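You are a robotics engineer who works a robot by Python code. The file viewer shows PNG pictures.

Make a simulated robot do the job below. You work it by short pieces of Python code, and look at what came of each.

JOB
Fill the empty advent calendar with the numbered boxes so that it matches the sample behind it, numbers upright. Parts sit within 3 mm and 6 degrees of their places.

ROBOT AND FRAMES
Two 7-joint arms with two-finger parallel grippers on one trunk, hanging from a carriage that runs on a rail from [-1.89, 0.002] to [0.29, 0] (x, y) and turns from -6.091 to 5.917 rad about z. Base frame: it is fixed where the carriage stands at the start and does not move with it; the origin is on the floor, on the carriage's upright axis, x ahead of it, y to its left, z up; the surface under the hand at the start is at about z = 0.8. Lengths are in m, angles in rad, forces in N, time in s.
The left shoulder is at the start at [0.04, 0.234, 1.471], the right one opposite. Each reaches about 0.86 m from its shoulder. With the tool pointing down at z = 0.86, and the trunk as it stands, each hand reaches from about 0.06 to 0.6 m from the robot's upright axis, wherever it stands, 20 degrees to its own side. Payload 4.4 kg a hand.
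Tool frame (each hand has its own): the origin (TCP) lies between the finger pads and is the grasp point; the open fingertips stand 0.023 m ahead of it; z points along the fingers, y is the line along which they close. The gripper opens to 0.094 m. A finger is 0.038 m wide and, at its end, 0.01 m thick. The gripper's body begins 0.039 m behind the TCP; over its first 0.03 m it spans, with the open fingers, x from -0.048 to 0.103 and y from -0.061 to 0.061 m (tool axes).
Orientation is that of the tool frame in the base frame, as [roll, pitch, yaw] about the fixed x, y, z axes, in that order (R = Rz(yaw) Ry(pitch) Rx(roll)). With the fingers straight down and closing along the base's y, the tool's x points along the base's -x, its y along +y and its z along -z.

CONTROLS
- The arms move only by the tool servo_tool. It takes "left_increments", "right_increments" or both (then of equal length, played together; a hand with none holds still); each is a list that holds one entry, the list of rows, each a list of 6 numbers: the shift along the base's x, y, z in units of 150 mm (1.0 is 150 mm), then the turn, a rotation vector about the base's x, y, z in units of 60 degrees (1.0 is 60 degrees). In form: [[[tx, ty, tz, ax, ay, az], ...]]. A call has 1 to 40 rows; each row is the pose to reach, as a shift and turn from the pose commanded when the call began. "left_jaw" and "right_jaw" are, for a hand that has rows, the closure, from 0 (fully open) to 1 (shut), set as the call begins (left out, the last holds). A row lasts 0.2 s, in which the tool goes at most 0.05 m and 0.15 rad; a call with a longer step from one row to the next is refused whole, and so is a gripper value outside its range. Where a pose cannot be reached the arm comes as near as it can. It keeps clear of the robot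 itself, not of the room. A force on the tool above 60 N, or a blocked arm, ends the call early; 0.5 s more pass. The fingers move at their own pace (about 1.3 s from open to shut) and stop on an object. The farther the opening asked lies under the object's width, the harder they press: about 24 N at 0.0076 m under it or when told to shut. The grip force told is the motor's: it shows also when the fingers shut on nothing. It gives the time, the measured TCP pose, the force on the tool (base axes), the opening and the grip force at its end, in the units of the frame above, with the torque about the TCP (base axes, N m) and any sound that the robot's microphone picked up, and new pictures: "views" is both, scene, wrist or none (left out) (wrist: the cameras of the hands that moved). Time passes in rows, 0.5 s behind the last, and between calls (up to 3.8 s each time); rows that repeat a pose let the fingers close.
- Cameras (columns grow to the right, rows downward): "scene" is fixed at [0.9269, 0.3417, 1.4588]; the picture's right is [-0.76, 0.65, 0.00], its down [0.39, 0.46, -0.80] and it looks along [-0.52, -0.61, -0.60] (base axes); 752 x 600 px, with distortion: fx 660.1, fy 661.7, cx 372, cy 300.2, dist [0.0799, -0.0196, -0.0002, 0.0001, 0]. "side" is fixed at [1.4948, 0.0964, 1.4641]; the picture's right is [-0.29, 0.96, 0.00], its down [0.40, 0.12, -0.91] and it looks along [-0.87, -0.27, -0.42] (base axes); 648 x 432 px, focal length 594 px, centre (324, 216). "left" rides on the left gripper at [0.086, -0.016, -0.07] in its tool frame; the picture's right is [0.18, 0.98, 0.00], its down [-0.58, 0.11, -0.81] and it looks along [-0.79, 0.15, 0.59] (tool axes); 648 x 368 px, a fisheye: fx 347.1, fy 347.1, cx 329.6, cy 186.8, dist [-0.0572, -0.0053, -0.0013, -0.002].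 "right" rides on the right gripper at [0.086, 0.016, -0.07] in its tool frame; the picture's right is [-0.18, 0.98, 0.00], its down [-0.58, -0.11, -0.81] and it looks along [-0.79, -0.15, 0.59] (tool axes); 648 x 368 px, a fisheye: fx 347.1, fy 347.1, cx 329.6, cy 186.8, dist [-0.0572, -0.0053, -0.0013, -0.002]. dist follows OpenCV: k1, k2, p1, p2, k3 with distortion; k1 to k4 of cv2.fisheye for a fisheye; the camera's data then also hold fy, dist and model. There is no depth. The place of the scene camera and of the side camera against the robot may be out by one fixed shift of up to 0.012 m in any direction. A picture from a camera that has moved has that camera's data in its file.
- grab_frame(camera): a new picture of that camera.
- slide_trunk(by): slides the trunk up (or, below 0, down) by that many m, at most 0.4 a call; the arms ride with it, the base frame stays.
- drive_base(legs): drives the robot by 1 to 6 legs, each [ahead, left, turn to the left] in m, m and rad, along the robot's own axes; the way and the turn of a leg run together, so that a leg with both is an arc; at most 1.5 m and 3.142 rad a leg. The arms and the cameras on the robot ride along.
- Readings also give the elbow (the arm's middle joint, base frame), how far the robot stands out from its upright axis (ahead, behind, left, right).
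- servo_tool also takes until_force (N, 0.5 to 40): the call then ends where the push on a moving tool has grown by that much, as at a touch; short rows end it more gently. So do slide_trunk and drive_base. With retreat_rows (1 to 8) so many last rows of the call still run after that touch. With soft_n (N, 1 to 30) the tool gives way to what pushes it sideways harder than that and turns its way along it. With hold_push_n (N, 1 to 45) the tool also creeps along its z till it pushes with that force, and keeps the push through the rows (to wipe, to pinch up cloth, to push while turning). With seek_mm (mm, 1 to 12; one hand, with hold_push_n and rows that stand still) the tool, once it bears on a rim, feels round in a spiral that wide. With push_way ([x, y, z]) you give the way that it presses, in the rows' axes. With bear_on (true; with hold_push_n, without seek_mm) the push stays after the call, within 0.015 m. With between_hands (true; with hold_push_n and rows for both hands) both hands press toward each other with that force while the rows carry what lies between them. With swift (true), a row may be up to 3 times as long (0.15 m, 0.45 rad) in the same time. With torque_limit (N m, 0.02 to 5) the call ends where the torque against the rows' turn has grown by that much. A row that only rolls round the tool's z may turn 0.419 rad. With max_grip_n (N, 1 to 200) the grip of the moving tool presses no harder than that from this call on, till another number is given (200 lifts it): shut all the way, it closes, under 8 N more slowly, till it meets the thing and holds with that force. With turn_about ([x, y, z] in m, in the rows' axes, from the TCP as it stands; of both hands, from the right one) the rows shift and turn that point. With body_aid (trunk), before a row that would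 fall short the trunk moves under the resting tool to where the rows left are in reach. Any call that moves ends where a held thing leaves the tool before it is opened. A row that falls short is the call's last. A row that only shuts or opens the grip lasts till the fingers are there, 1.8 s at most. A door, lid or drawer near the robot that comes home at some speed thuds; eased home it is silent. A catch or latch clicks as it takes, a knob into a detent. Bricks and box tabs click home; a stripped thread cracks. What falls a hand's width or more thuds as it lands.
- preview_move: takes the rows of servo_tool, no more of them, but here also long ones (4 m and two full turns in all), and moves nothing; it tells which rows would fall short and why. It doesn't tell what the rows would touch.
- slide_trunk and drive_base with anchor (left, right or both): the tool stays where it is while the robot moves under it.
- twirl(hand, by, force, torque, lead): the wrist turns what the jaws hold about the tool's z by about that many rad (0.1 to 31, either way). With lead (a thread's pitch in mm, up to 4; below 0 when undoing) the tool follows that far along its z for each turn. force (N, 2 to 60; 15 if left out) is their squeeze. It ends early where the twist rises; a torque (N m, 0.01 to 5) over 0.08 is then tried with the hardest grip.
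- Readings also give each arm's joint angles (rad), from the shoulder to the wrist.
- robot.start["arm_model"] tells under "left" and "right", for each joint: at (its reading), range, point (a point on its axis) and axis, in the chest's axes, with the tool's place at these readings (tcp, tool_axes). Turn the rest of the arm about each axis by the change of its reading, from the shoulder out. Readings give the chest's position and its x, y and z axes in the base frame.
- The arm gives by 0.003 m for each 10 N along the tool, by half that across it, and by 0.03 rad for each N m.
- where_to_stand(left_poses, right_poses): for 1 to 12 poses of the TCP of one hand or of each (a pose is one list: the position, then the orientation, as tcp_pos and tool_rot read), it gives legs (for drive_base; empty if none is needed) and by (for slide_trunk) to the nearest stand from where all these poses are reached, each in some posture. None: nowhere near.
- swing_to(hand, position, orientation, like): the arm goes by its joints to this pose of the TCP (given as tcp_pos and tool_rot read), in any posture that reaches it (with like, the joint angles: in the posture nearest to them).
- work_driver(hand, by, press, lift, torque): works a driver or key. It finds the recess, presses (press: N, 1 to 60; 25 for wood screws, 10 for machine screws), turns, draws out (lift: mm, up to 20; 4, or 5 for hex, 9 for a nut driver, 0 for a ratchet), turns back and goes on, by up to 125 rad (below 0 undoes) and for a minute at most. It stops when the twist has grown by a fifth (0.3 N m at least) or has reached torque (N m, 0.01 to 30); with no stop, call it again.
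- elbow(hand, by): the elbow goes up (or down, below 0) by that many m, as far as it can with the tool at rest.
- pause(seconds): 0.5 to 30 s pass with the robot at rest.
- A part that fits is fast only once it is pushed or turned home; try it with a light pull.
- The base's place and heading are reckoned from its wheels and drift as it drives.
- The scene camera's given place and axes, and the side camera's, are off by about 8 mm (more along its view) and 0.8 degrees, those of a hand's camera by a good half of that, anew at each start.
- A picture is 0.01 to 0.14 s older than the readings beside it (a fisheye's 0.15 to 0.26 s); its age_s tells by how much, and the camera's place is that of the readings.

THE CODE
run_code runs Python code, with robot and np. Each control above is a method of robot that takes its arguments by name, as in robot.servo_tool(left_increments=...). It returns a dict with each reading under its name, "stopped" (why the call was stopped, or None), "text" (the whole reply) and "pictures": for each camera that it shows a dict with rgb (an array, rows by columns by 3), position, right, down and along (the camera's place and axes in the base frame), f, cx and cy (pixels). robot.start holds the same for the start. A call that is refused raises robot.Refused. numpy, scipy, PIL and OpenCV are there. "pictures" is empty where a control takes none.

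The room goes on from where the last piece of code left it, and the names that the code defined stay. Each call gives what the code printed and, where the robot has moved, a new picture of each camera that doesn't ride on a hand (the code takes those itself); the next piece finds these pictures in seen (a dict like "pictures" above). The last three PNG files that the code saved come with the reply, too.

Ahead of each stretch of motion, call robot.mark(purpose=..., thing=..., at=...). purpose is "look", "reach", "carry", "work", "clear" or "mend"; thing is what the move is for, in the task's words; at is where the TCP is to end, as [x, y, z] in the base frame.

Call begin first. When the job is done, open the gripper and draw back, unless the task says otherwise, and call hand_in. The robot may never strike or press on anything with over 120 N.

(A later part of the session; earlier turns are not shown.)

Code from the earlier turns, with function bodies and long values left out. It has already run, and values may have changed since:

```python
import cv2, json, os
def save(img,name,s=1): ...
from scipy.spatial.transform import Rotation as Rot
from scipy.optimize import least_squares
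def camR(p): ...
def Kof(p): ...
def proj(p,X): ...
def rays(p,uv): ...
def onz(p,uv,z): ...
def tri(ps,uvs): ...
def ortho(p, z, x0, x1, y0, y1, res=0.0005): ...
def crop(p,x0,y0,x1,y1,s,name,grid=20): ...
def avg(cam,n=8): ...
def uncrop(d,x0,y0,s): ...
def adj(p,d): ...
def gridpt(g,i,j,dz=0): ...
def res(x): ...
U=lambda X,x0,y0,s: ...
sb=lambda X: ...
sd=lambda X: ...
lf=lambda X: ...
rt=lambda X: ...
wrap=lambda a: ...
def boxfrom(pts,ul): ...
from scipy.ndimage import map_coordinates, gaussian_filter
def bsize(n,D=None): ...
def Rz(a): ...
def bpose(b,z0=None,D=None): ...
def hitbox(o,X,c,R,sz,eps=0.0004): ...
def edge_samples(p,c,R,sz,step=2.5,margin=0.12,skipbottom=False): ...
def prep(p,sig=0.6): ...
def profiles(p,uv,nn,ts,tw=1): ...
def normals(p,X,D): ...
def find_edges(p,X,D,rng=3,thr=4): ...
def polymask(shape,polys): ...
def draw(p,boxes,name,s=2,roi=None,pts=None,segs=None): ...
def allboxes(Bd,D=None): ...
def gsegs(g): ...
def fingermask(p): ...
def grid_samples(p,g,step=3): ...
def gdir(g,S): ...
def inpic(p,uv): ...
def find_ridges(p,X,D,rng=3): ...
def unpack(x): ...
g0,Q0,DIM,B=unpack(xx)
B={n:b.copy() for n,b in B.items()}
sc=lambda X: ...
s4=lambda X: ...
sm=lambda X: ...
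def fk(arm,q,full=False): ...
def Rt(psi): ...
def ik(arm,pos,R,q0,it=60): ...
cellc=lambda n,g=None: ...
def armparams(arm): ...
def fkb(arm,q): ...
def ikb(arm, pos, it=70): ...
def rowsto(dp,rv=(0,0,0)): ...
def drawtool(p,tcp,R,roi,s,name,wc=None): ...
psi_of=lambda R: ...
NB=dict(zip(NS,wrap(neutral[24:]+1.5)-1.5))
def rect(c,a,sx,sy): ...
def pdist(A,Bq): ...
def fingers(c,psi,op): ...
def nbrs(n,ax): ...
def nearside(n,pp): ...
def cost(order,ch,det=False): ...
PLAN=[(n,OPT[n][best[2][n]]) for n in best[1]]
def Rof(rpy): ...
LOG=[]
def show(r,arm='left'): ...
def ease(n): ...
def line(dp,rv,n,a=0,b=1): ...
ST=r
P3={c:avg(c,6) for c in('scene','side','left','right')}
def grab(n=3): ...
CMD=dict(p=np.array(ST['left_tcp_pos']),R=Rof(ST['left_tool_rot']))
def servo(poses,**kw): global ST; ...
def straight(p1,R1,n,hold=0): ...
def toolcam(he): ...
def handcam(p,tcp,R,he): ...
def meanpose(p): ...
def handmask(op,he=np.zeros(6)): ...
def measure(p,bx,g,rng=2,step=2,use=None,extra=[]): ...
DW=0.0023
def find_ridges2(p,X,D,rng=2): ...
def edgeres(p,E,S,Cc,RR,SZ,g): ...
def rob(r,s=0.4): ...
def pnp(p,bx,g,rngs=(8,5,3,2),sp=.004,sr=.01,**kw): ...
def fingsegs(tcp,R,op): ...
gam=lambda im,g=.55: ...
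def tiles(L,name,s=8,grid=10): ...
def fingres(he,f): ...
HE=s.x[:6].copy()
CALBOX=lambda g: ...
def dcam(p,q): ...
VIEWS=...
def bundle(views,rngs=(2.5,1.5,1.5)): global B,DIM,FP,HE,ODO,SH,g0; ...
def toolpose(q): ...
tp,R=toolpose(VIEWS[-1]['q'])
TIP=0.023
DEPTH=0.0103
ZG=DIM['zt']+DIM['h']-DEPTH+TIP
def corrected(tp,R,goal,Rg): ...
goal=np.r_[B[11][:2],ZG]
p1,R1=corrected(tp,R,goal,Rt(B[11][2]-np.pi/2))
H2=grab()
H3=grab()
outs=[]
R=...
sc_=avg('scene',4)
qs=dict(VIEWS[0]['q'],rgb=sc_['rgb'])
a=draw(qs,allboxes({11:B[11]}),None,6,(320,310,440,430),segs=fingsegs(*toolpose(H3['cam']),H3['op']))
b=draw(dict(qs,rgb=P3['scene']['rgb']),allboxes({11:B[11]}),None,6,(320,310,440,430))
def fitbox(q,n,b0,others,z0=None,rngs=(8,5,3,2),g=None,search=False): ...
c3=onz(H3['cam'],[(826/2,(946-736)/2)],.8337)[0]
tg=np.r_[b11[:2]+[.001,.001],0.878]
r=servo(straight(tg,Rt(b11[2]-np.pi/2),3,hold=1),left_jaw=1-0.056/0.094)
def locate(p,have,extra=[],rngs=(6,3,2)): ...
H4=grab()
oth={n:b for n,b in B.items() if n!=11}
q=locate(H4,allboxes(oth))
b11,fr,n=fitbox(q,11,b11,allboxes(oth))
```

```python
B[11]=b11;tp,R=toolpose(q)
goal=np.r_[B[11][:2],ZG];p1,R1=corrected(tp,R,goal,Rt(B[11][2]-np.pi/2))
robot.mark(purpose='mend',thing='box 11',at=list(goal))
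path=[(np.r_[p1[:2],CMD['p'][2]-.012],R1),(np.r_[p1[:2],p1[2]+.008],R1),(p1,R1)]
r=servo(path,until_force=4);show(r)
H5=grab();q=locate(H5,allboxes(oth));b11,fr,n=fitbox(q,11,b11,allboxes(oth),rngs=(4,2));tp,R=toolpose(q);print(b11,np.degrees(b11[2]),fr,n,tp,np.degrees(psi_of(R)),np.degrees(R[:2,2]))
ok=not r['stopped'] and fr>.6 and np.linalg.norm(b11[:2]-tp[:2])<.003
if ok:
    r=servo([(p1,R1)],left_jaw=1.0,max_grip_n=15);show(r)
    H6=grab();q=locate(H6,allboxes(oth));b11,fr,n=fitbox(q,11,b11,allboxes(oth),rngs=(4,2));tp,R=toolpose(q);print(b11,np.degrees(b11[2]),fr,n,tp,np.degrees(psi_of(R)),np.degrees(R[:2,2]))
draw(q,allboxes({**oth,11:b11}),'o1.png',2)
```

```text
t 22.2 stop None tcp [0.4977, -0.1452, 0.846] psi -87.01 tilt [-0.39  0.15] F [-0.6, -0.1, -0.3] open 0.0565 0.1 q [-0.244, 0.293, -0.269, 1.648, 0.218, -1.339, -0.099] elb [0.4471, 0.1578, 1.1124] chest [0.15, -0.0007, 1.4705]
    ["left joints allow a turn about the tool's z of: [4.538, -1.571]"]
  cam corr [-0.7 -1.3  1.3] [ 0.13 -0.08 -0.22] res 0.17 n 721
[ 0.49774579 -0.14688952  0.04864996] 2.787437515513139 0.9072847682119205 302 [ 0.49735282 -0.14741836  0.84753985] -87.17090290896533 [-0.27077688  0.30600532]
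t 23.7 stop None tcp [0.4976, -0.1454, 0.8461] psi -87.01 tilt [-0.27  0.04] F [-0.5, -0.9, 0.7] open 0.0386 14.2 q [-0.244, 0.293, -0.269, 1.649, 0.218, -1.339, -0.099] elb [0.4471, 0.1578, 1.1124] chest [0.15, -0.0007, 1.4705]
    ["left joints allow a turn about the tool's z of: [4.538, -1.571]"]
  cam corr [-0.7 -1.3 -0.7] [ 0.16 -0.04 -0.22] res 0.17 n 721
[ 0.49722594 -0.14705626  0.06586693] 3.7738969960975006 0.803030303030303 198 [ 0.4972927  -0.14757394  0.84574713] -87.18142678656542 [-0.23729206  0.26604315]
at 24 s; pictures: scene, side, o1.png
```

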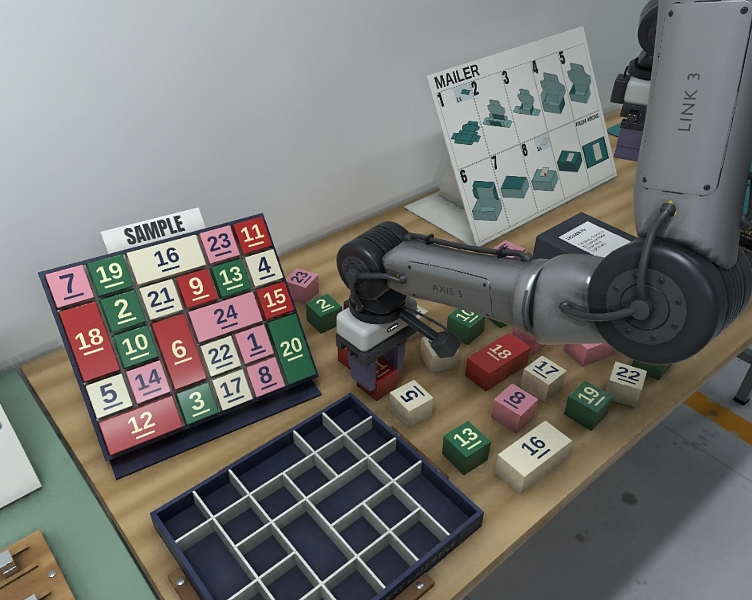

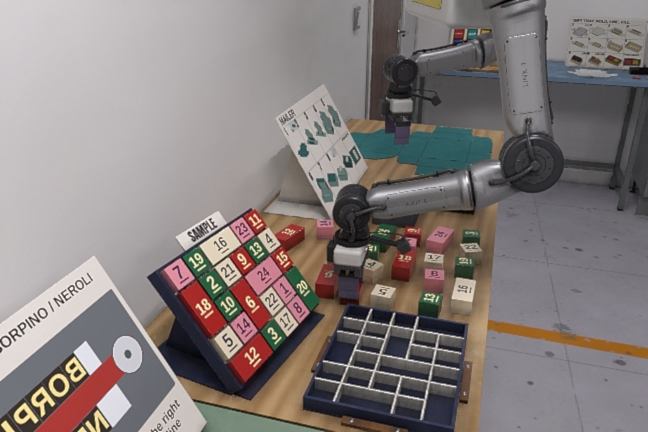

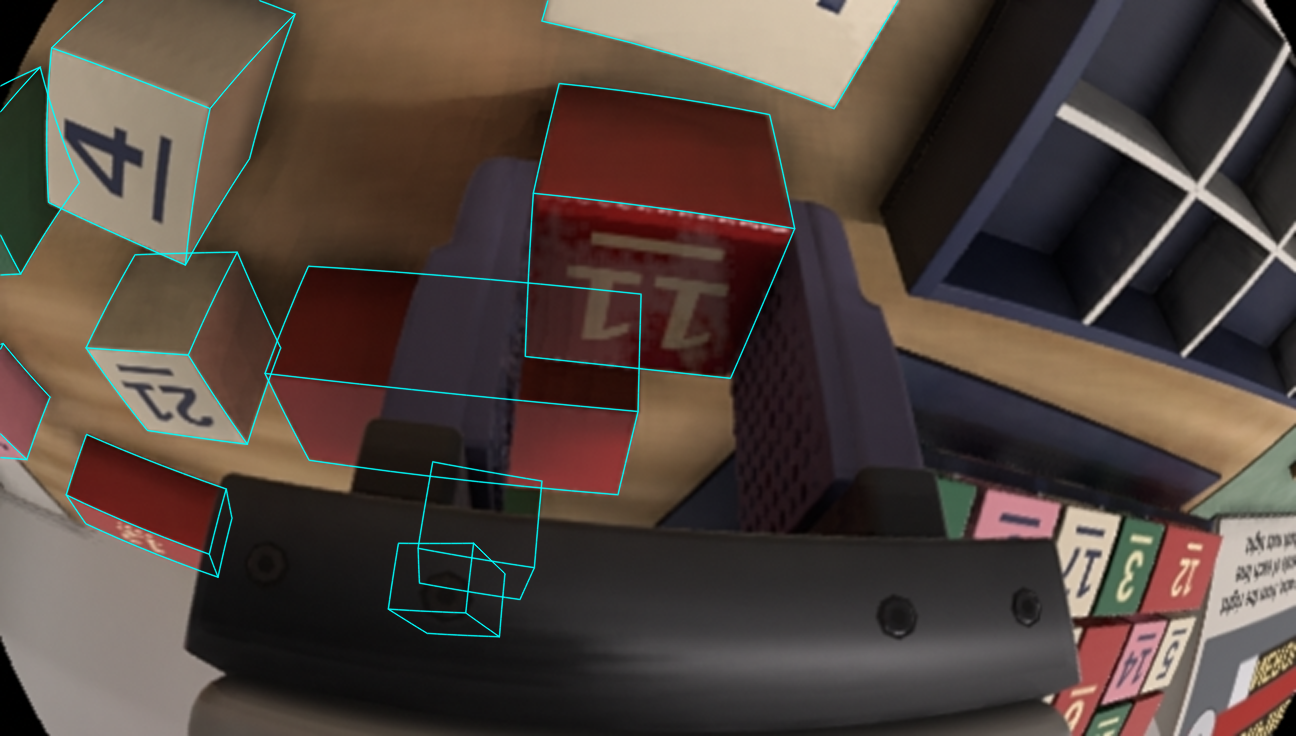

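```python
def grab(n=2,skip=2):
    for i in range(skip):robot.grab_frame(camera='left')
    p=avg('left',n);p['tcp']=np.array(ST['left_tcp_pos']);p['R']=Rof(ST['left_tool_rot']);p['op']=ST['left_opening'];p['q']=ST['left_joint angles'];p['cmd']=dict(CMD);return p
PSI=np.radians(-87)   # unwrapped turn of the hand
def rounded(W,rads):
    W=[np.array(w,float) for w in W];out=[W[0]]
    for i in range(1,len(W)-1):
        a=W[i-1]-W[i];b=W[i+1]-W[i];la,lb=np.linalg.norm(a),np.linalg.norm(b);r1,r2=rads[i-1]
        A=W[i]+a/max(la,1e-9)*min(r1,la*(.5 if i>1 else 1));Bq=W[i]+b/max(lb,1e-9)*min(r2,lb*(.5 if i<len(W)-2 else 1))
        out+=list(out[-1]+np.linspace(0,1,30)[1:,None]*(A-out[-1]));t=np.linspace(0,1,30)[1:,None];out+=list((1-t)**2*A+2*t*(1-t)*W[i]+t*t*Bq)
    out+=list(out[-1]+np.linspace(0,1,30)[1:,None]*(W[-1]-out[-1]));return np.array(out)
def travel(p1,psi1,ztop,zfree,via=[],tilt=np.eye(3),turn=(0,1)):
    """up, over and down on one rounded path; the hand turns once it is above zfree"""
    p0=CMD['p'];psi0=PSI+wrap(psi_of(CMD['R'])-PSI)
    W=[p0,np.r_[p0[:2],ztop]]+[np.r_[v,ztop] for v in via]+[np.r_[p1[:2],ztop],p1]
    P=rounded(W,[(ztop-zfree,0.05)]+[(.07,.07)]*len(via)+[(0.06,ztop-p1[2])])
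    h=np.r_[0,np.cumsum(np.linalg.norm(np.diff(P[:,:2],axis=0),axis=1))];f=np.clip((h/h[-1]-turn[0])/(turn[1]-turn[0]),0,1)
    ds=np.maximum(np.linalg.norm(np.diff(P,axis=0),axis=1)/.046,np.abs(np.diff(f)*(psi1-psi0))/.14)+1e-9;S=np.r_[0,np.cumsum(ds)]
    n=int(np.ceil(S[-1]+1.9));w=np.ones(n);w[0]=.35;w[1]=.75;w[-2]=.7;w[-1]=.3;s=np.cumsum(w)/w.sum()*S[-1]
    T0=Rot.from_matrix(CMD['R']@Rt(psi0).T).as_rotvec();T1=Rot.from_matrix(tilt).as_rotvec();out=[]
    for v in s:
        ff=np.interp(v,S,f);out.append((np.array([np.interp(v,S,P[:,k]) for k in range(3)]),Rot.from_rotvec(T0+ff*(T1-T0)).as_matrix()@Rt(psi0+ff*(psi1-psi0))))
    return out
# clearance of the hand from the sample, the printer and the card
sBR=np.array([.5638,-.195,.828]);sU=np.array([.2588,-.0452,0]);sU/=np.linalg.norm(sU);sV=np.array([-.0235,-.1335,.172]);sV-=sU*(sV@sU);sV/=np.linalg.norm(sV);sN=np.cross(sV,sU);sN*=np.sign(sN[2])
def boxpts(x,y,z):return np.array([[a,b,c] for a in np.linspace(*x,4) for b in np.linspace(*y,5) for c in np.linspace(*z,3)])
a_=np.linspace(0,2*np.pi,16)
HPTS=np.vstack([boxpts((-.02,.02),(-.044,.044),(-.04,.023)),boxpts((-.032,.032),(-.056,.056),(-.039,-.09)),boxpts((-.048,-.03),(-.02,.02),(-.039,-.09)),boxpts((.07,.103),(-.035,.003),(-.052,-.1))]+[np.c_[rr*np.cos(a_),rr*np.sin(a_),np.full(16,z)] for z,rr in((-.11,.04),(-.135,.05),(-.162,.056),(-.2,.05))])
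def clearance(poses,held=None):
    out=[1,1,1]
    for p,R in poses:
        P=HPTS if held is None else np.vstack([HPTS,boxpts((-held/2,held/2),(-.02,.02),(.013,.046))]);X=p+P@R.T;d=X-sBR
        D=np.c_[-(d@sU)-.007,d@sN,X[:,2]-1.005,d@sU-.27,-(d@sV)-.008];out[0]=min(out[0],np.where(D.max(1)>0,np.linalg.norm(np.maximum(D,0),axis=1),D.max(1)).min())
        D=np.c_[X[:,0]-.128,-.19-X[:,1],X[:,1]+.04,X[:,2]-.872];out[1]=min(out[1],np.where(D.max(1)>0,np.linalg.norm(np.maximum(D,0),axis=1),D.max(1)).min())
        D=np.c_[X[:,0]-.152,((X[:,1]+.286)*.245+(X[:,2]-.81)*.141)/.2827];out[2]=min(out[2],np.where(D.max(1)>0,np.linalg.norm(np.maximum(D,0),axis=1),D.max(1)).min())
    return np.round(out,3)
def preview(poses):
    return robot.preview_move(left_increments=[[rowsto(np.array(p)-CMD['p'],Rot.from_matrix(R@CMD['R'].T).as_rotvec()) for p,R in poses]])['text']
def cmdoff(q):
    tp,R=toolpose(q);return CMD['p']-tp
OFF=cmdoff(q);print(OFF)
del B[11]
ZH=0.889
goal=np.r_[cellc(11)[:2],ZH];path=travel(goal+OFF,-np.pi/2+g0[3],0.905,0.886);print(len(path),clearance(path,.04),preview(path))
robot.mark(purpose='carry',thing='box 11',at=list(goal))
r=servo(path);show(r);PSI=-np.pi/2
H7=grab();save(H7['rgb'],'l.png',2)
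```

```text
[0.00105926 0.00121094 0.00135511]
5 [0.034 0.314 0.322] every row is in reach
t 25.8 stop None tcp [0.5736, -0.1163, 0.8896] psi -90.05 tilt [ 0.21 -0.29] F [0.3, -0.1, -0.4] open 0.0386 13.8 q [-0.29, 0.442, -0.145, 1.759, 0.379, -1.389, -0.225] elb [0.4919, 0.1913, 1.1362] chest [0.1502, 0.0, 1.4713]
    ["left joints allow a turn about the tool's z of: [4.189, -2.269]"]
at 26 s; pictures: scene, side, l.png
```

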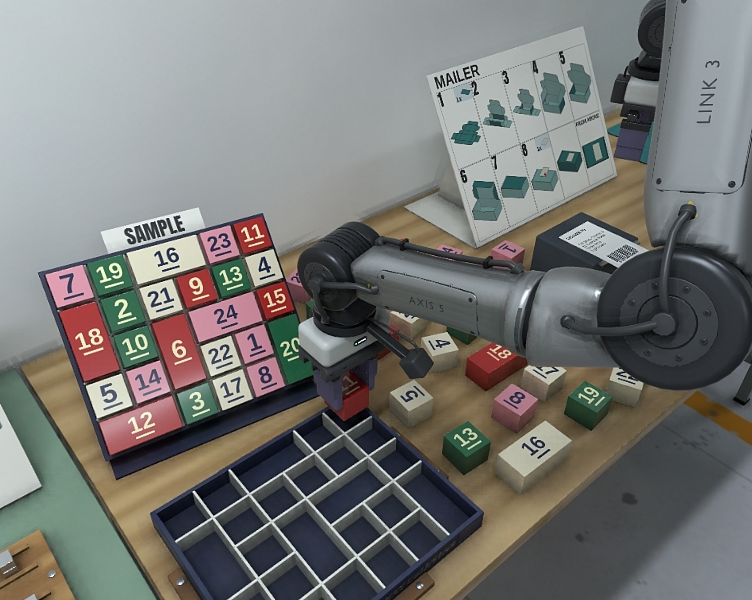

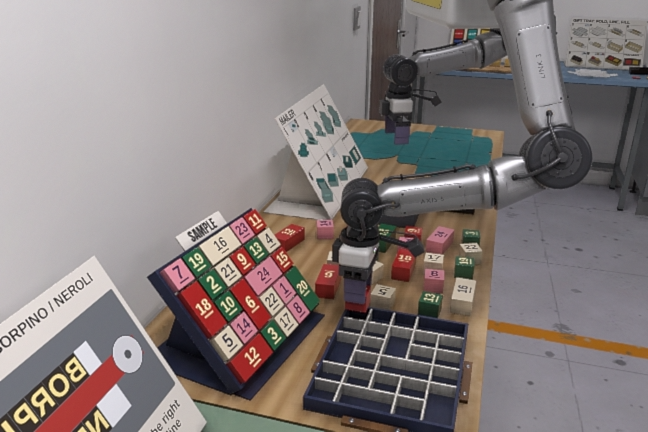

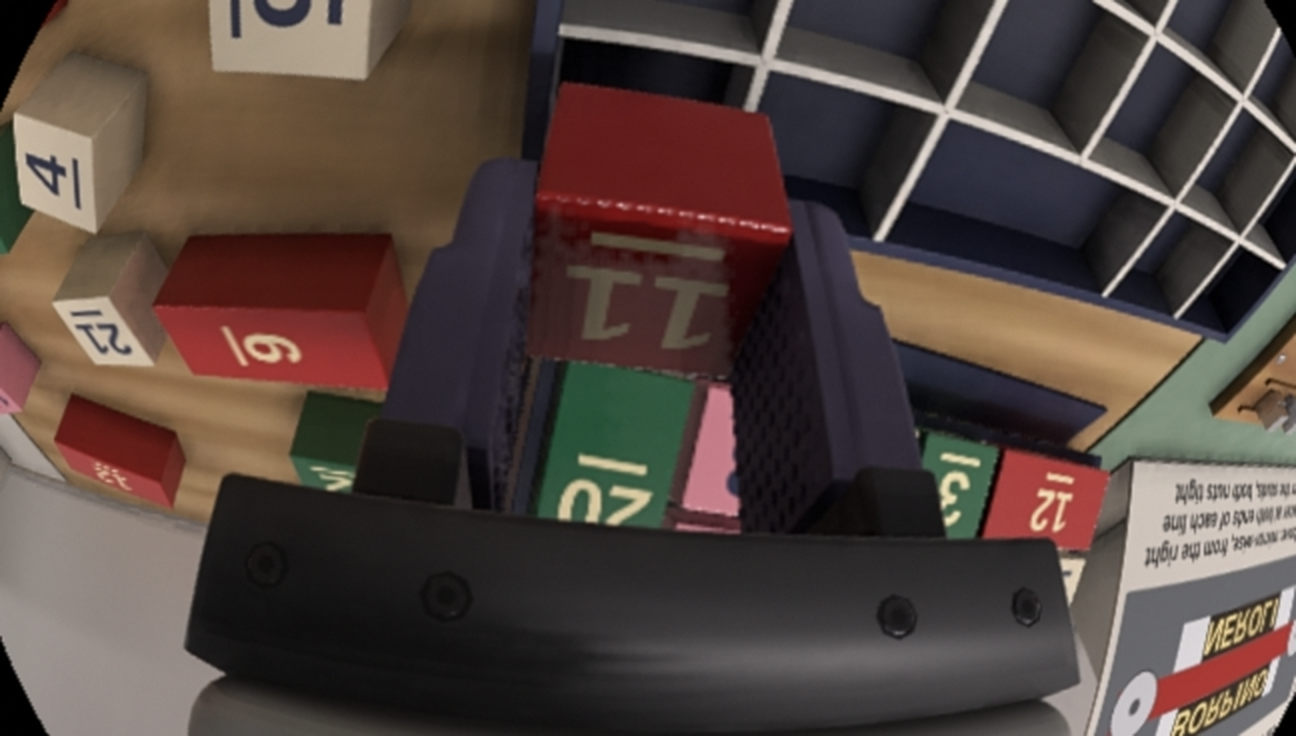

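```python
def held0(n,pp):
    """held box in the tool frame, nominal: centre and rotation"""
    return np.array([0,0,TIP-DEPTH+DIM['h']/2]),Rt(np.radians(pp)).T
def fitheld(p,n,pp,init=None,rngs=(6,3,2),sig=None):
    t=toolcam(HE);q=dict(p,**{k:t[k] for k in('position','right','down','along')});q['mask']=np.zeros((368,648),bool);q['mask'][245:]=True
    c0,Rb=held0(n,pp);sz=bsize(n);x0=np.zeros(6) if init is None else init.copy();x=x0.copy()
    sig=np.array([.003,.0005,.0007,.004,.01,.008]) if sig is None else sig
    pose=lambda x:(c0+x[:3],Rot.from_rotvec(x[3:]).as_matrix()@Rb)
    fing=[(np.array([0,s*(p['op']/2+.008),-.009]),np.eye(3),np.array([.037,.014,.063])) for s in(-1,1)]
    for rng in rngs:
        c,R=pose(x);Uu,Dd,ty=edge_samples(q,c*0+c,R,sz,step=2);X=c+(Uu*sz)@R.T;vis=np.ones(len(X),bool)
        for b in fing:vis&=~hitbox(q['position'],X,*b,eps=0)
        uv,nn,ok,st=find_edges(q,X,Dd@R.T,rng,thr=3);ok&=vis
        w=np.where((ty=='ti'),0.4,1.0)      # the near top edge carries a highlight
        E=np.c_[np.zeros(ok.sum()),Uu[ok],uv[ok],nn[ok],w[ok]]
        def f(x):
            c,R=pose(x);return np.r_[rob(edgeres(q,E,np.zeros((0,6)),c[None],R[None],sz[None],g0),max(.4,rng/4))/3,(x-x0)/sig]
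        s=least_squares(f,x,x_scale=[.001]*3+[.01]*3);x=s.x
    c,R=pose(x);r=edgeres(q,E,np.zeros((0,6)),c[None],R[None],sz[None],g0)/E[:,8]
    return x,(c,R,sz),float(np.mean(np.abs(r)<.7)),len(r),E,np.sqrt(np.diag(np.linalg.inv(s.jac.T@s.jac)))
def withheld(p,hb):
    t=toolcam(HE);c,R,sz=hb;P=c+(np.array([[a,b,d] for a in(-.5,0,.5) for b in(-.5,0,.5) for d in(-.5,.5)])*(sz+.001))@R.T
    return handmask(p['op'],HE)|polymask((368,648),[cv2.convexHull(proj(t,P).astype(np.float32)).reshape(-1,2)])
def locate(p,have,hb=None,rngs=(6,3,2),g=None):
    p['mask']=handmask(p['op'],HE) if hb is None else withheld(p,hb);tcp,R=meanpose(p);prep(p);g=g0 if g is None else g
    q,d,m,n=pnp(handcam(p,tcp,R,HE),have,g,rngs=rngs,sp=.002,sr=.005,extra=[CALBOX(g)]);p['cam']=q
    print('  cam corr',(d[:3]*1e3).round(1),np.degrees(d[3:]).round(2),'res %.2f n %d'%(m,n));return q
prep(H7);prep(H6)
for p in(H6,H7):
    x,hb,fr,n,E,sd=fitheld(p,11,-90);print((x[:3]*1e3).round(2),np.degrees(x[3:]).round(2),fr,n,(sd[:3]*1e3).round(2),np.degrees(sd[3:]).round(2))
for have in(allboxes(B),[]):
    q=locate(H7,have,hb);tp,R=toolpose(q);c=tp+R@hb[0];Rb=R@hb[1];bot=c-Rb[:,2]*DIM['h']/2
    print('bottom-cell',((bot-cellc(11))*1e3).round(2),np.degrees(Rot.from_matrix(Rb@Rz(g0[3]).T).as_rotvec()).round(2),tp)
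q=locate(H7,allboxes(B),hb);tp,R=toolpose(q)
S=grid_samples(q,g0);X=gridpt(g0,S[:,0],S[:,1]);m=(np.linalg.norm(X-q['position'],axis=1)<.2);uv,nn,ok,wd=find_ridges2(q,X[m],gdir(g0,S)[m],2);print('divider mm',np.median(wd[ok])*DW*1e3)
e=DW/2/g0[4];rim=[(gridpt(g0,*a),gridpt(g0,*b)) for a,b in[((e,e),(3,e)),((3,e),(6-e,e)),((6-e,e),(6-e,2)),((e,e),(e,3))]]
qq=dict(q,rgb=gam(H7['rgb'],.7))
draw(qq,[(tp+R@hb[0],R@hb[1],hb[2])],'o1.png',4,(240,0,648,200),pts=E[:,4:6],segs=gsegs(g0)+rim)
```

```text
[-0.26 -0.22  0.22] [ 0.09 -0.18  0.  ] 0.7737704918032787 305 [0.17 0.09 0.22] [0.21 0.28 0.26]
[ 0.19 -0.04 -0.1 ] [ 0.1   0.05 -0.34] 0.7836065573770492 305 [0.17 0.1  0.2 ] [0.21 0.27 0.28]
  cam corr [ 0.5  0.6 -0.4] [-0.01  0.02 -0.22] res 0.11 n 859
bottom-cell [ 1.52  0.12 17.9 ] [-0.19 -0.01  0.23] [ 0.57472837 -0.11522252  0.88935453]
Traceback (most recent call last):
  File "code27", line 27, in locate
    q,d,m,n=pnp(handcam(p,tcp,R,HE),have,g,rngs=rngs,sp=.002,sr=.005,extra=[CALBOX(g)]);p['cam']=q
            ~~~^^^^^^^^^^^^^^^^^^^^^^^^^^^^^^^^^^^^^^^^^^^^^^^^^^^^^^^^^^^^^^^^^^^^^^^^
  File "code19", line 61, in pnp
    d=least_squares(f,d,x_scale=[.001]*3+[.005]*3,max_nfev=20).x
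      ~~~~~~~~~~~~~^^^^^^^^^^^^^^^^^^^^^^^^^^^^^^^^^^^^^^^^^^^
  File "code19", line 60, in <lambda>
    f=lambda d:np.r_[rob(edgeres(adj(p,d),E,S,*A,g),max(0.4,rng/4)),d[:3]/sp,d[3:]/sr]
                         ~~~~~~~^^^^^^^^^^^^^^^^^^^
  File "code19", line 53, in edgeres
    i=E[:,0].astype(int);X=Cc[i]+np.einsum('nij,nj->ni',RR[i],E[:,1:4]*SZ[i])
                                                              ~~~~~~~~^~~~~~
ValueError: operands could not be broadcast together with shapes (0,3) (0,)
at 26 s; pictures: none, as the robot has not moved
```

```python
FAR=(np.array([0,0,-5.]),np.eye(3),np.ones(3)*.01)
for have in([FAR],allboxes(B)):
    q=locate(H7,have,hb);tp,R=toolpose(q);c=tp+R@hb[0];Rb=R@hb[1];bot=c-Rb[:,2]*DIM['h']/2
    print('bottom-cell',((bot-cellc(11))*1e3).round(2),np.degrees(Rot.from_matrix(Rb@Rz(g0[3]).T).as_rotvec()).round(2),tp)
S=grid_samples(q,g0);X=gridpt(g0,S[:,0],S[:,1]);m=(np.linalg.norm(X-q['position'],axis=1)<.2);uv,nn,ok,wd=find_ridges2(q,X[m],gdir(g0,S)[m],2);print('divider mm',np.median(wd[ok])*DW*1e3)
e=DW/2/g0[4];rim=[(gridpt(g0,*a),gridpt(g0,*b)) for a,b in[((e,e),(3,e)),((3,e),(6-e,e)),((6-e,e),(6-e,2)),((e,e),(e,3))]]
qq=dict(q,rgb=gam(H7['rgb'],.7))
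draw(qq,[(tp+R@hb[0],R@hb[1],hb[2])],'o1.png',4,(240,0,648,200),pts=E[:,4:6],segs=gsegs(g0)+rim)
# rim's inner edge in the scene picture
qs=VIEWS[0]['q']
for a,b,name in[((.2,0),(5.8,0),'top'),((6,.2),(6,4.8),'right'),((3,5),(5.8,5),'bottom'),((0,.2),(0,2.5),'left')]:
    A_,B_=gridpt(g0,*a),gridpt(g0,*b);X=A_+np.linspace(0,1,150)[:,None]*(B_-A_);inn=gridpt(g0,3,2.5)-(A_+B_)/2;dd=(B_-A_)/np.linalg.norm(B_-A_);inn-=dd*(inn@dd);inn/=np.linalg.norm(inn)
    ts=np.arange(-.006,.005,.0002);v=[]
    for t in ts:
        uv=proj(qs,X+t*inn);v.append(np.median(map_coordinates(qs['rgb'][:,:,2].astype(float),[uv[:,1],uv[:,0]],order=1)))
    gr=np.abs(np.gradient(gaussian_filter(np.array(v),1)));m=ts>-.001;print(name,'inner edge',round(ts[m][gr[m].argmax()]*1e3,1),'outer',round(ts[~m][gr[~m].argmax()]*1e3,1))
```

```text
cam corr [ 0.6  0.8 -0.2] [-0.08  0.08 -0.24] res 0.04 n 317
bottom-cell [ 1.46  0.22 18.17] [-0.26  0.06  0.21] [ 0.5747209  -0.1150712   0.88961911]
  cam corr [ 0.5  0.6 -0.4] [-0.01  0.02 -0.22] res 0.11 n 859
bottom-cell [ 1.52  0.12 17.9 ] [-0.19 -0.01  0.23] [ 0.57472837 -0.11522252  0.88935453]
divider mm 2.901572777778558
top inner edge 1.2 outer -4.0
right inner edge 1.0 outer -4.0
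bottom inner edge 1.6 outer -3.4
left inner edge 1.4 outer -3.4
at 26 s; pictures: o1.png
```

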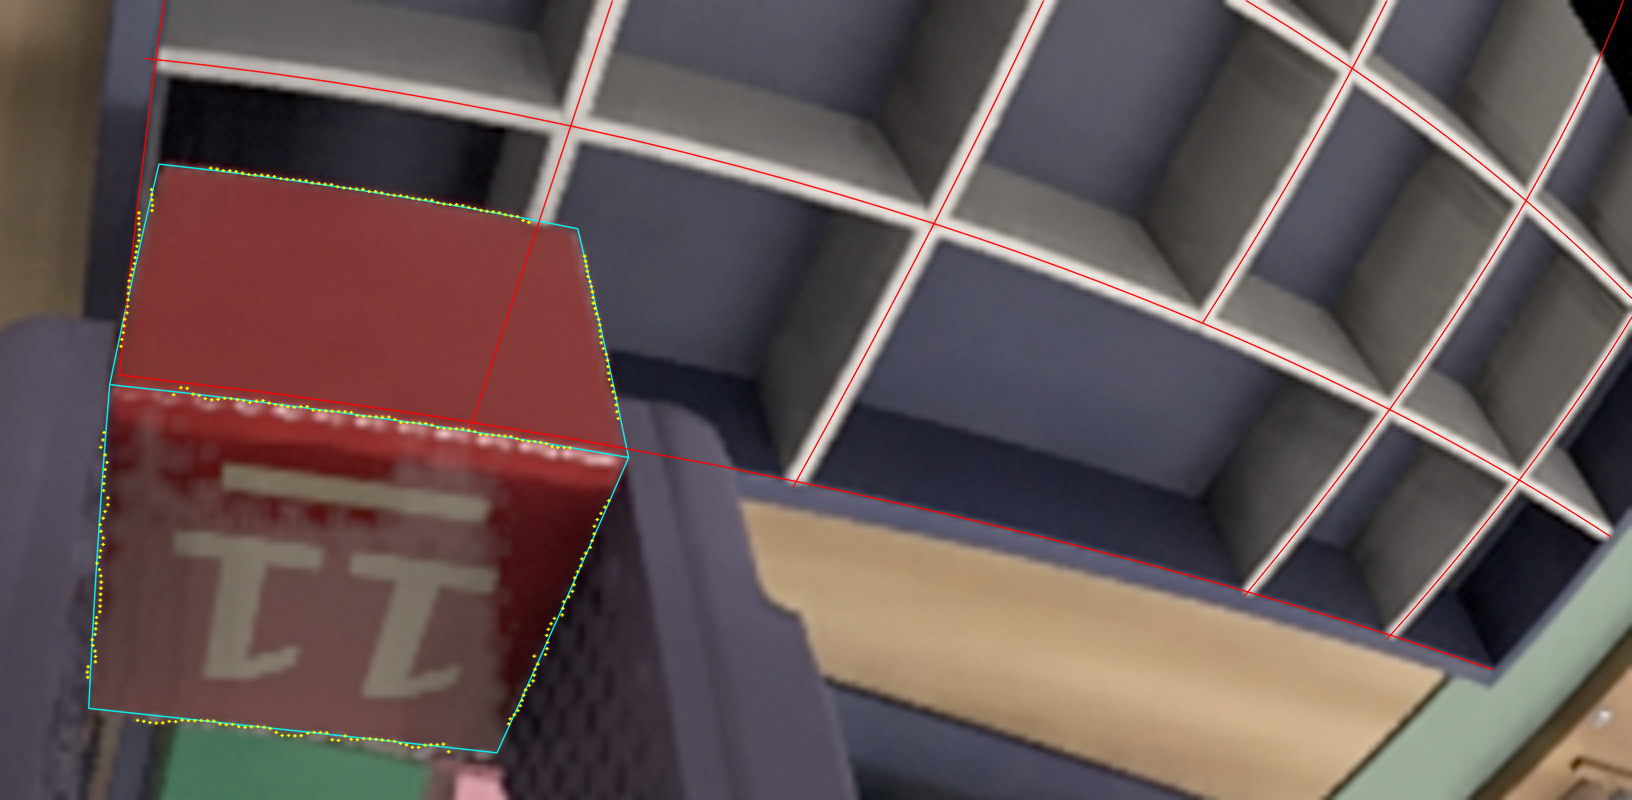

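```python
DW=0.0027
def placecmd(q,hb,n,zb):
    """command that puts the held box upright over its cell with its bottom at zb"""
    tp,R=toolpose(q);Rb=R@hb[1];dR=Rz(g0[3])@Rb.T;bot=R@hb[0]-Rb[:,2]*DIM['h']/2
    rv=Rot.from_matrix(dR).as_rotvec();rv[:2]*=0.7;dR=Rot.from_rotvec(rv).as_matrix()
    goal=np.r_[cellc(n)[:2],zb]-dR@bot;return CMD['p']+goal-tp,dR@CMD['R'],goal
ZF=g0[2]-0.021
p1,R1,goal=placecmd(q,hb,11,ZF)
robot.mark(purpose='carry',thing='box 11',at=list(goal))
z0=CMD['p'][2];path=[(np.r_[p1[:2],z],R1) for z in(z0-.007,z0-.02,p1[2]+.006,p1[2])]
r=servo(path,until_force=5);show(r)
H8=grab();prep(H8);x8,hb8,fr,n,E,sd=fitheld(H8,11,-90,init=x,rngs=(3,2));print((x8[:3]*1e3).round(2),np.degrees(x8[3:]).round(2),fr,n)
q=locate(H8,allboxes(B),hb);tp,R=toolpose(q);c=tp+R@hb[0];Rb=R@hb[1];bot=c-Rb[:,2]*DIM['h']/2
print('bottom-cell',((bot-cellc(11))*1e3).round(2),np.degrees(Rot.from_matrix(Rb@Rz(g0[3]).T).as_rotvec()).round(2),tp)
save(gam(H8['rgb'],.7),'l.png',2)
```

```text
t 27.9 stop None tcp [0.573, -0.1148, 0.8519] psi -90.45 tilt [-0.32  0.06] F [0.8, -0.7, 0.2] open 0.0386 13.5 q [-0.257, 0.415, -0.176, 1.62, 0.367, -1.293, -0.258] elb [0.4875, 0.1785, 1.1273] chest [0.1503, 0.0, 1.4713]
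    ["left joints allow a turn about the tool's z of: [4.363, -2.269]"]
[-0.33  0.14  0.13] [ 0.15 -0.33 -0.59] 0.6761133603238867 247
  cam corr [ 0.  -1.  -1.3] [ 0.12  0.02 -0.25] res 0.18 n 821
bottom-cell [ -1.27  -0.1  -20.82] [ 0.27  0.41 -0.3 ] [ 0.57227394 -0.11581494  0.85062695]
at 28 s; pictures: scene, side, l.png
```

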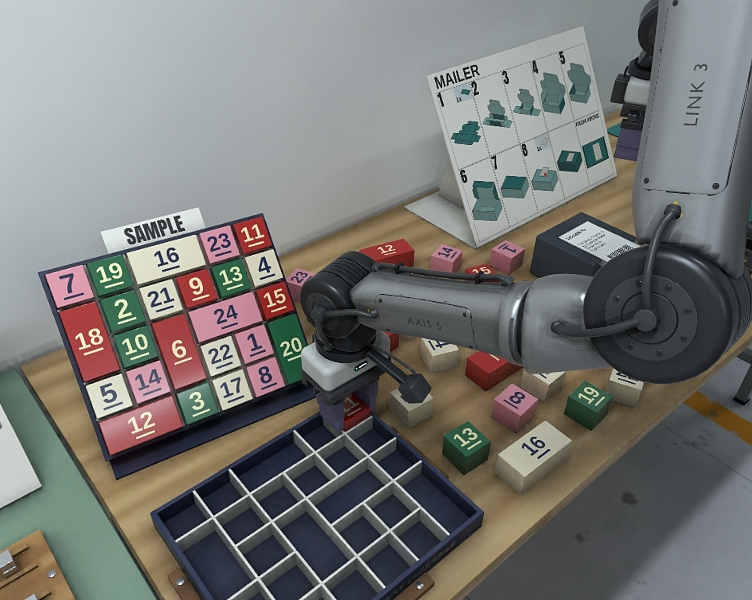

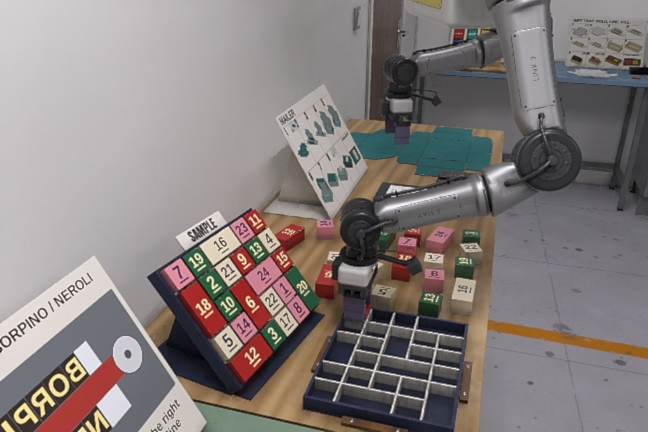

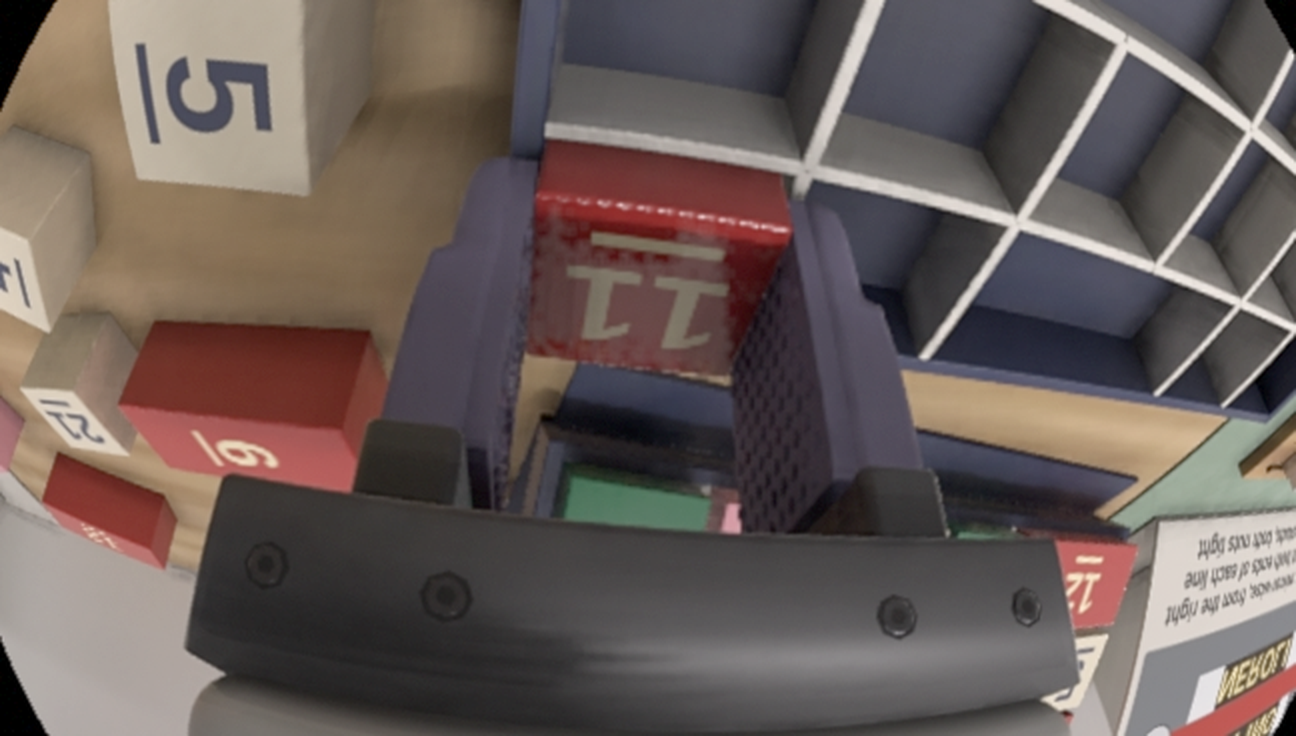

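```python
PL={};PLOK=set();REC=[];JAW=1-0.054/0.094;ZTOP=0.910
def placed(skip=None):return [(*bpose(b,ZF),bsize(n)) for n,b in PL.items() if n!=skip]
def locate(p,hb=None,skip=None,rngs=(5,3,2),quiet=False):
    p['mask']=handmask(p['op'],HE) if hb is None else withheld(p,hb);tcp,R=meanpose(p);prep(p)
    have=[FAR]+allboxes({n:b for n,b in B.items() if n!=skip})+[(*bpose(PL[n],ZF),bsize(n)) for n in PLOK if n!=skip]
    hide=[(*bpose(PL[n],ZF),bsize(n)) for n in PL if n not in PLOK or n==skip]+(allboxes({skip:B[skip]}) if skip in B else [])
    use=list(range(len(have)))
    q,d,m,n=pnp(handcam(p,tcp,R,HE),have+hide,g0,rngs=rngs,sp=.002,sr=.005,extra=[CALBOX(g0)],use=use);p['cam']=q
    tp,R=toolpose(q);p['state']=(dict(B),dict(PL));REC.append(p)
    if not quiet:print('  cam corr',(d[:3]*1e3).round(1),np.degrees(d[3:]).round(2),'res %.2f n %d'%(m,n),'| seen-cmd',((tp-CMD['p'])*1e3).round(1),np.degrees(Rot.from_matrix(R@CMD['R'].T).as_rotvec()).round(2))
    p['res']=(m,n);return q
def brief(r,tag):
    ex=[l for l in r['text'].split('\n') if not l.startswith(('left_','right_','clock','trunk travel','robot x','stands out','chest','left joints','right joints'))]
    print(tag,'t',r['clock'],'stop',r['stopped'],'tcp',r['left_tcp_pos'],'F',r['left_force'],'open',r['left_opening'],r['left_finger_force'],'q',np.round(r['left_joint angles'],2).tolist(),'chestz',r['chest position'][2],ex or '')
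class Halt(Exception):pass
def go(path,held=None,**kw):
    cl=clearance(path,held);pv=preview(path)
    if cl.min()<0.008 or pv!='every row is in reach':raise Halt(f'path: {cl} {pv}')
    r=servo(path,**kw)
    if r['stopped']:brief(r,'STOP');raise Halt(r['stopped'])
    return r
def release(n):
    robot.mark(purpose='clear',thing=f'box {n}',at=[float(v) for v in CMD['p']])
    r=servo([(CMD['p'],CMD['R'])],left_jaw=JAW);brief(r,'open')
    if r['left_opening']<0.048:raise Halt('not open')
    PL[n]=np.r_[cellc(n)[:2],g0[3]]
def endvert(path,p1,dz):
    return path+[(np.array(p1,float),path[-1][1])]
def viapts(a,b):
    lo=min(a[1],b[1]);far=a if a[1]<b[1] else b
    return [np.array([min(far[0],0.46),-0.14])] if lo<-0.225 and far[0]>0.25 else []
def approach(n,psi,via=None,turn=(0,1)):
    global PSI
    goal=np.r_[B[n][:2],ZG+0.030];p1=goal+OFFP
    via=viapts(CMD['p'],goal) if via is None else via
    path=travel(p1+[0,0,.008],psi,0.898,CMD['p'][2]+0.02,via,turn=turn);path=endvert(path,p1,0)
    robot.mark(purpose='reach',thing=f'box {n}',at=[float(v) for v in np.r_[B[n][:2],ZG]])
    r=go(path);PSI=psi;brief(r,f'over {n} ({len(path)})')
    return look(n)
def look(n,rngs=(6,4,2)):
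    p=grab();q=locate(p,skip=n);oth=allboxes({m:b for m,b in B.items() if m!=n})
    b,fr,k=fitbox(q,n,B[n],oth,rngs=rngs);print('  box',n,'moved',((b-B[n])[:2]*1e3).round(1),round(np.degrees(b[2]-B[n][2]),1),'fit %.2f %d'%(fr,k))
    if fr<0.6 or k<100 or p['res'][0]>0.45:
        draw(q,allboxes({**B,n:b}),'bad.png',2);raise Halt('poor fit')
    B[n]=b;return p
def checkplaced(ns=None,cam='scene',pic=None):
    v=VIEWS[0 if cam=='scene' else 1]['q'];s=pic or avg(cam,3);q={k:v[k] for k in v if k not in('_f','mask')};q['rgb']=s['rgb'];prep(q)
    for n in (ns or [m for m in PL if m not in PLOK]):
        b,fr,k=fitbox(q,n,PL[n],placed(n)+[(gridpt(g0,3,2.5,-.011),Rz(g0[3]),np.array([.28,.235,.025]))],z0=ZF,rngs=(2.5,1.5))
        print('  placed',n,cam,((b[:2]-cellc(n)[:2])*1e3).round(1),round(np.degrees(b[2]-g0[3]),1),'fit %.2f %d'%(fr,k))
        if fr>.8 and k>50 and cam=='scene' and np.abs(b[:2]-cellc(n)[:2]).max()<.0018:PL[n]=b;PLOK.add(n)
    return q
OFFP=np.array([.001,.001,.001])
print(PLAN[1])
release(11)
n=7;pp=-90;psi=NB[n]+wrap(np.radians(pp)+B[n][2]-NB[n])
p=approach(n,psi);qs=checkplaced()
draw(p['cam'],allboxes(B),'o1.png',2)
```

```text
(7, (-90, 1, np.float64(-3.079240234472634)))
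open t 28.6 stop None tcp [0.5729, -0.1147, 0.8516] F [0.9, -0.1, -0.1] open 0.0537 0.1 q [-0.26, 0.42, -0.18, 1.62, 0.37, -1.29, -0.26] chestz 1.4713 
over 7 (15) t 32.6 stop None tcp [0.2646, -0.0721, 0.877] F [-0.4, 0.0, -0.1] open 0.0537 0.0 q [-0.27, 0.38, -1.01, 1.87, -0.04, -1.41, -0.88] chestz 1.4707 
  cam corr [-2.1 -1.8 -1.1] [-0.05 -0.05 -0.24] res 0.21 n 903 | seen-cmd [-2.6 -2.3 -1. ] [-0.08 -0.29 -0.25]
  box 7 moved [0.  0.1] 0.1 fit 0.96 257
  placed 11 scene [-1.1  0. ] 0.3 fit 1.00 59
at 33 s; pictures: scene, side, o1.png
```

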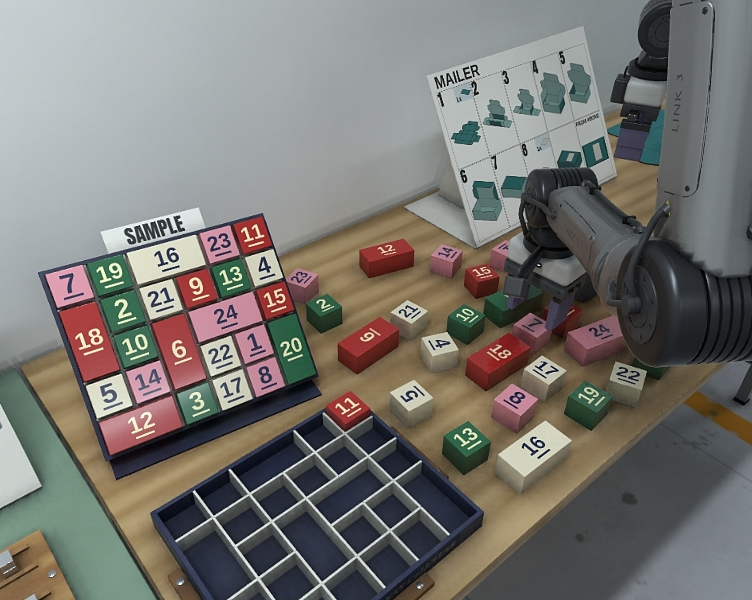

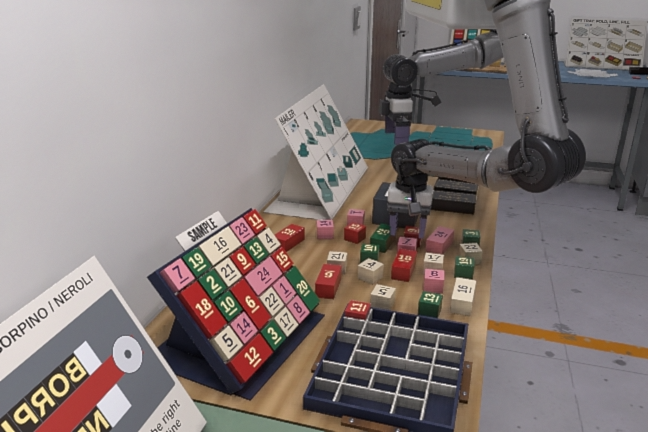

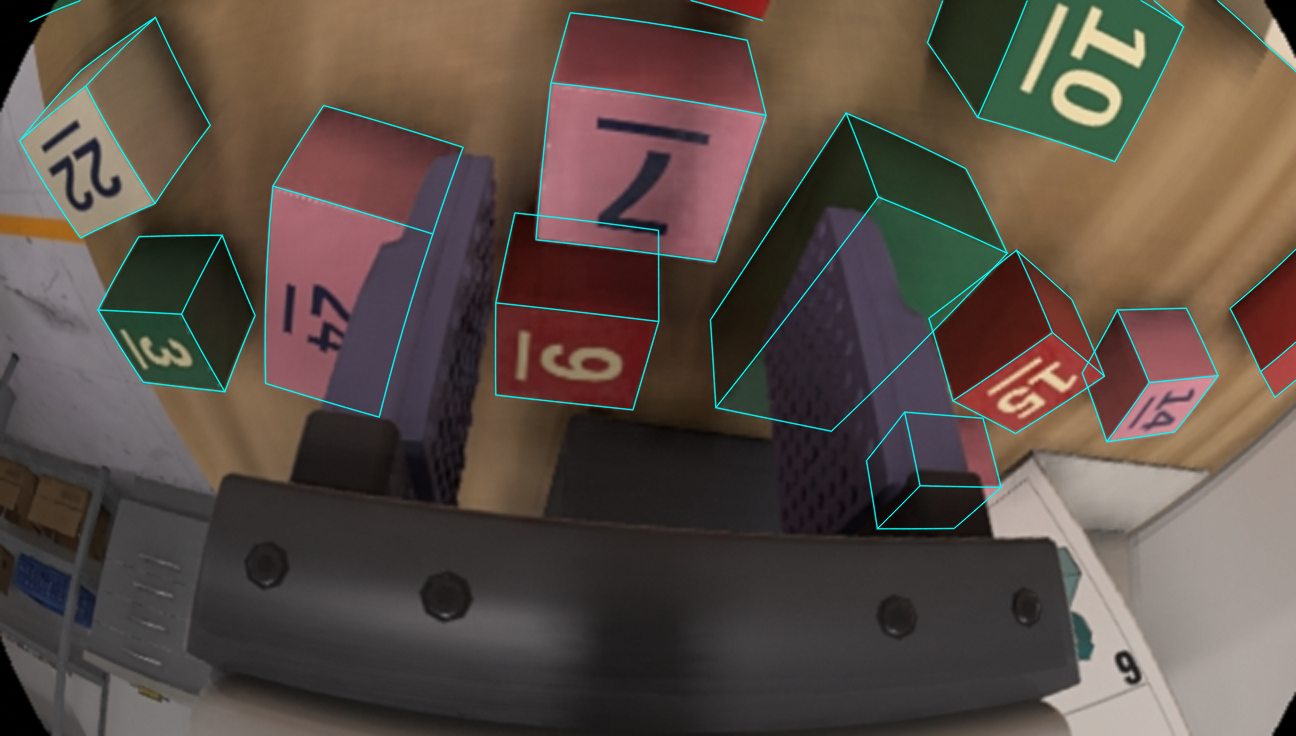

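```python
HOLD={}
def pick(n,pp,p,shift=0.0):
    q=p['cam'];tp,R=toolpose(q);psi=np.radians(pp)+B[n][2];Rg=Rt(psi)
    goal=np.r_[B[n][:2],ZG]+Rg[:,0]*shift;p1,R1=corrected(tp,R,goal,Rg)
    rv=Rot.from_matrix(R1@CMD['R'].T).as_rotvec();rv[:2]*=.5;R1=Rot.from_rotvec(rv).as_matrix()@CMD['R']
    robot.mark(purpose='reach',thing=f'box {n}',at=[float(v) for v in goal])
    go([(np.r_[p1[:2],CMD['p'][2]-.012],R1),(np.r_[p1[:2],p1[2]+.006],R1),(p1,R1)],until_force=4)
    p=grab();q=locate(p,skip=n,rngs=(3,2));b,fr,k=fitbox(q,n,B[n],[],rngs=(4,2));tp,R=toolpose(q);e=(np.r_[b[:2],ZG]-tp)@R
    print('  at box: offset in hand',(e*1e3).round(1),'fit %.2f'%fr)
    if fr<.55 or abs(e[1])>.004 or abs(e[0]+shift)>.003 or abs(e[2])>.0025:draw(q,allboxes({**B,n:b}),'bad.png',2);raise Halt('box not between the fingers')
    r=servo([(p1,R1)],left_jaw=1.0,max_grip_n=15);brief(r,'grip')
    if not .036<r['left_opening']<.0415:raise Halt('bad grip')
    HOLD.update(n=n,pp=pp,x=np.array([e[0],0,e[2],0,0,0]),at=B.pop(n))
ZH=0.840+DIM['h']-DEPTH+TIP
OFFC={0:np.array([.001,.001,.001]),-90:np.array([.001,.001,.001])}
def carry(via=None,turn=(0,1)):
    global PSI
    n,pp=HOLD['n'],HOLD['pp'];psi=np.radians(pp)+g0[3];x=HOLD['x']
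    goal=np.r_[cellc(n)[:2],ZH]-Rt(psi)@x[:3];p1=goal+OFFC[pp]
    via=viapts(CMD['p'],goal) if via is None else via
    path=travel(p1+[0,0,.013],psi,ZTOP,0.886,via,turn=turn);path=endvert(path,p1,0)
    robot.mark(purpose='carry',thing=f'box {n}',at=[float(v) for v in np.r_[goal[:2],ZF+DIM['h']-DEPTH+TIP]])
    r=go(path,held=max(bsize(n)[:2]));PSI=psi;brief(r,f'over cell {n} ({len(path)})')
    return lookheld()
def heldoff(q,hb,n):
    tp,R=toolpose(q);Rb=R@hb[1];bot=tp+R@hb[0]-Rb[:,2]*DIM['h']/2;return bot-cellc(n),np.degrees(Rot.from_matrix(Rb@Rz(g0[3]).T).as_rotvec())
def lookheld():
    n,pp=HOLD['n'],HOLD['pp'];p=grab();prep(p);x,hb,fr,k,E,sd=fitheld(p,n,pp,init=HOLD['x'],rngs=(4,2.5,1.5))
    print('  held',(x[:3]*1e3).round(1),np.degrees(x[3:]).round(2),'fit %.2f %d'%(fr,k),'grasp said',(HOLD['x'][:3]*1e3).round(1))
    q=locate(p,hb);e,a=heldoff(q,hb,n);print('  bottom-cell',(e*1e3).round(2),a.round(2));p['hb']=hb;p['E']=E;p['hx']=x
    tp,R=toolpose(q);p['img']=draw(dict(q,rgb=gam(p['rgb'],.75)),[(tp+R@hb[0],R@hb[1],hb[2])]+placed(),None,2,(0,0,648,260),segs=gsegs(g0))
    if fr<.5 or p['res'][0]>.45 or np.abs(e[:2]).max()>.005 or np.abs(a).max()>2.5:save(p['img'],'bad.png');raise Halt('poor fit over the cell')
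    return p
pick(7,-90,p);p=carry();save(p['img'],'o1.png')
```

```text
cam corr [-0.1  0.1  1.6] [-0.06 -0.08 -0.19] res 0.25 n 1030 | seen-cmd [-1.7 -1.   1. ] [ 0.27 -0.08 -0.17]
  at box: offset in hand [-0.9  1.2  2. ] fit 0.91
grip t 35.4 stop None tcp [0.2663, -0.0711, 0.8474] F [0.1, 0.7, -0.4] open 0.0387 13.0 q [-0.26, 0.37, -1.01, 1.76, -0.03, -1.32, -0.88] chestz 1.4707 
over cell 7 (16) t 39.1 stop None tcp [0.7967, -0.1134, 0.8888] F [-0.4, -0.2, 0.0] open 0.0388 13.0 q [0.05, 0.69, -0.14, 1.17, 0.74, -1.23, -0.61] chestz 1.4709 
  held [-1.8  0.2  0.9] [-0.    0.34 -0.18] fit 0.81 278 grasp said [-0.9  0.   2. ]
  cam corr [ 0.8 -0.9  1. ] [ 0.01  0.03 -0.09] res 0.09 n 250 | seen-cmd [ 0.5 -0.6  1.1] [-0.01  0.12 -0.25]
  bottom-cell [ 1.58 -0.46 17.51] [ 0.33  0.11 -0.07]
at 39 s; pictures: scene, side, o1.png
```

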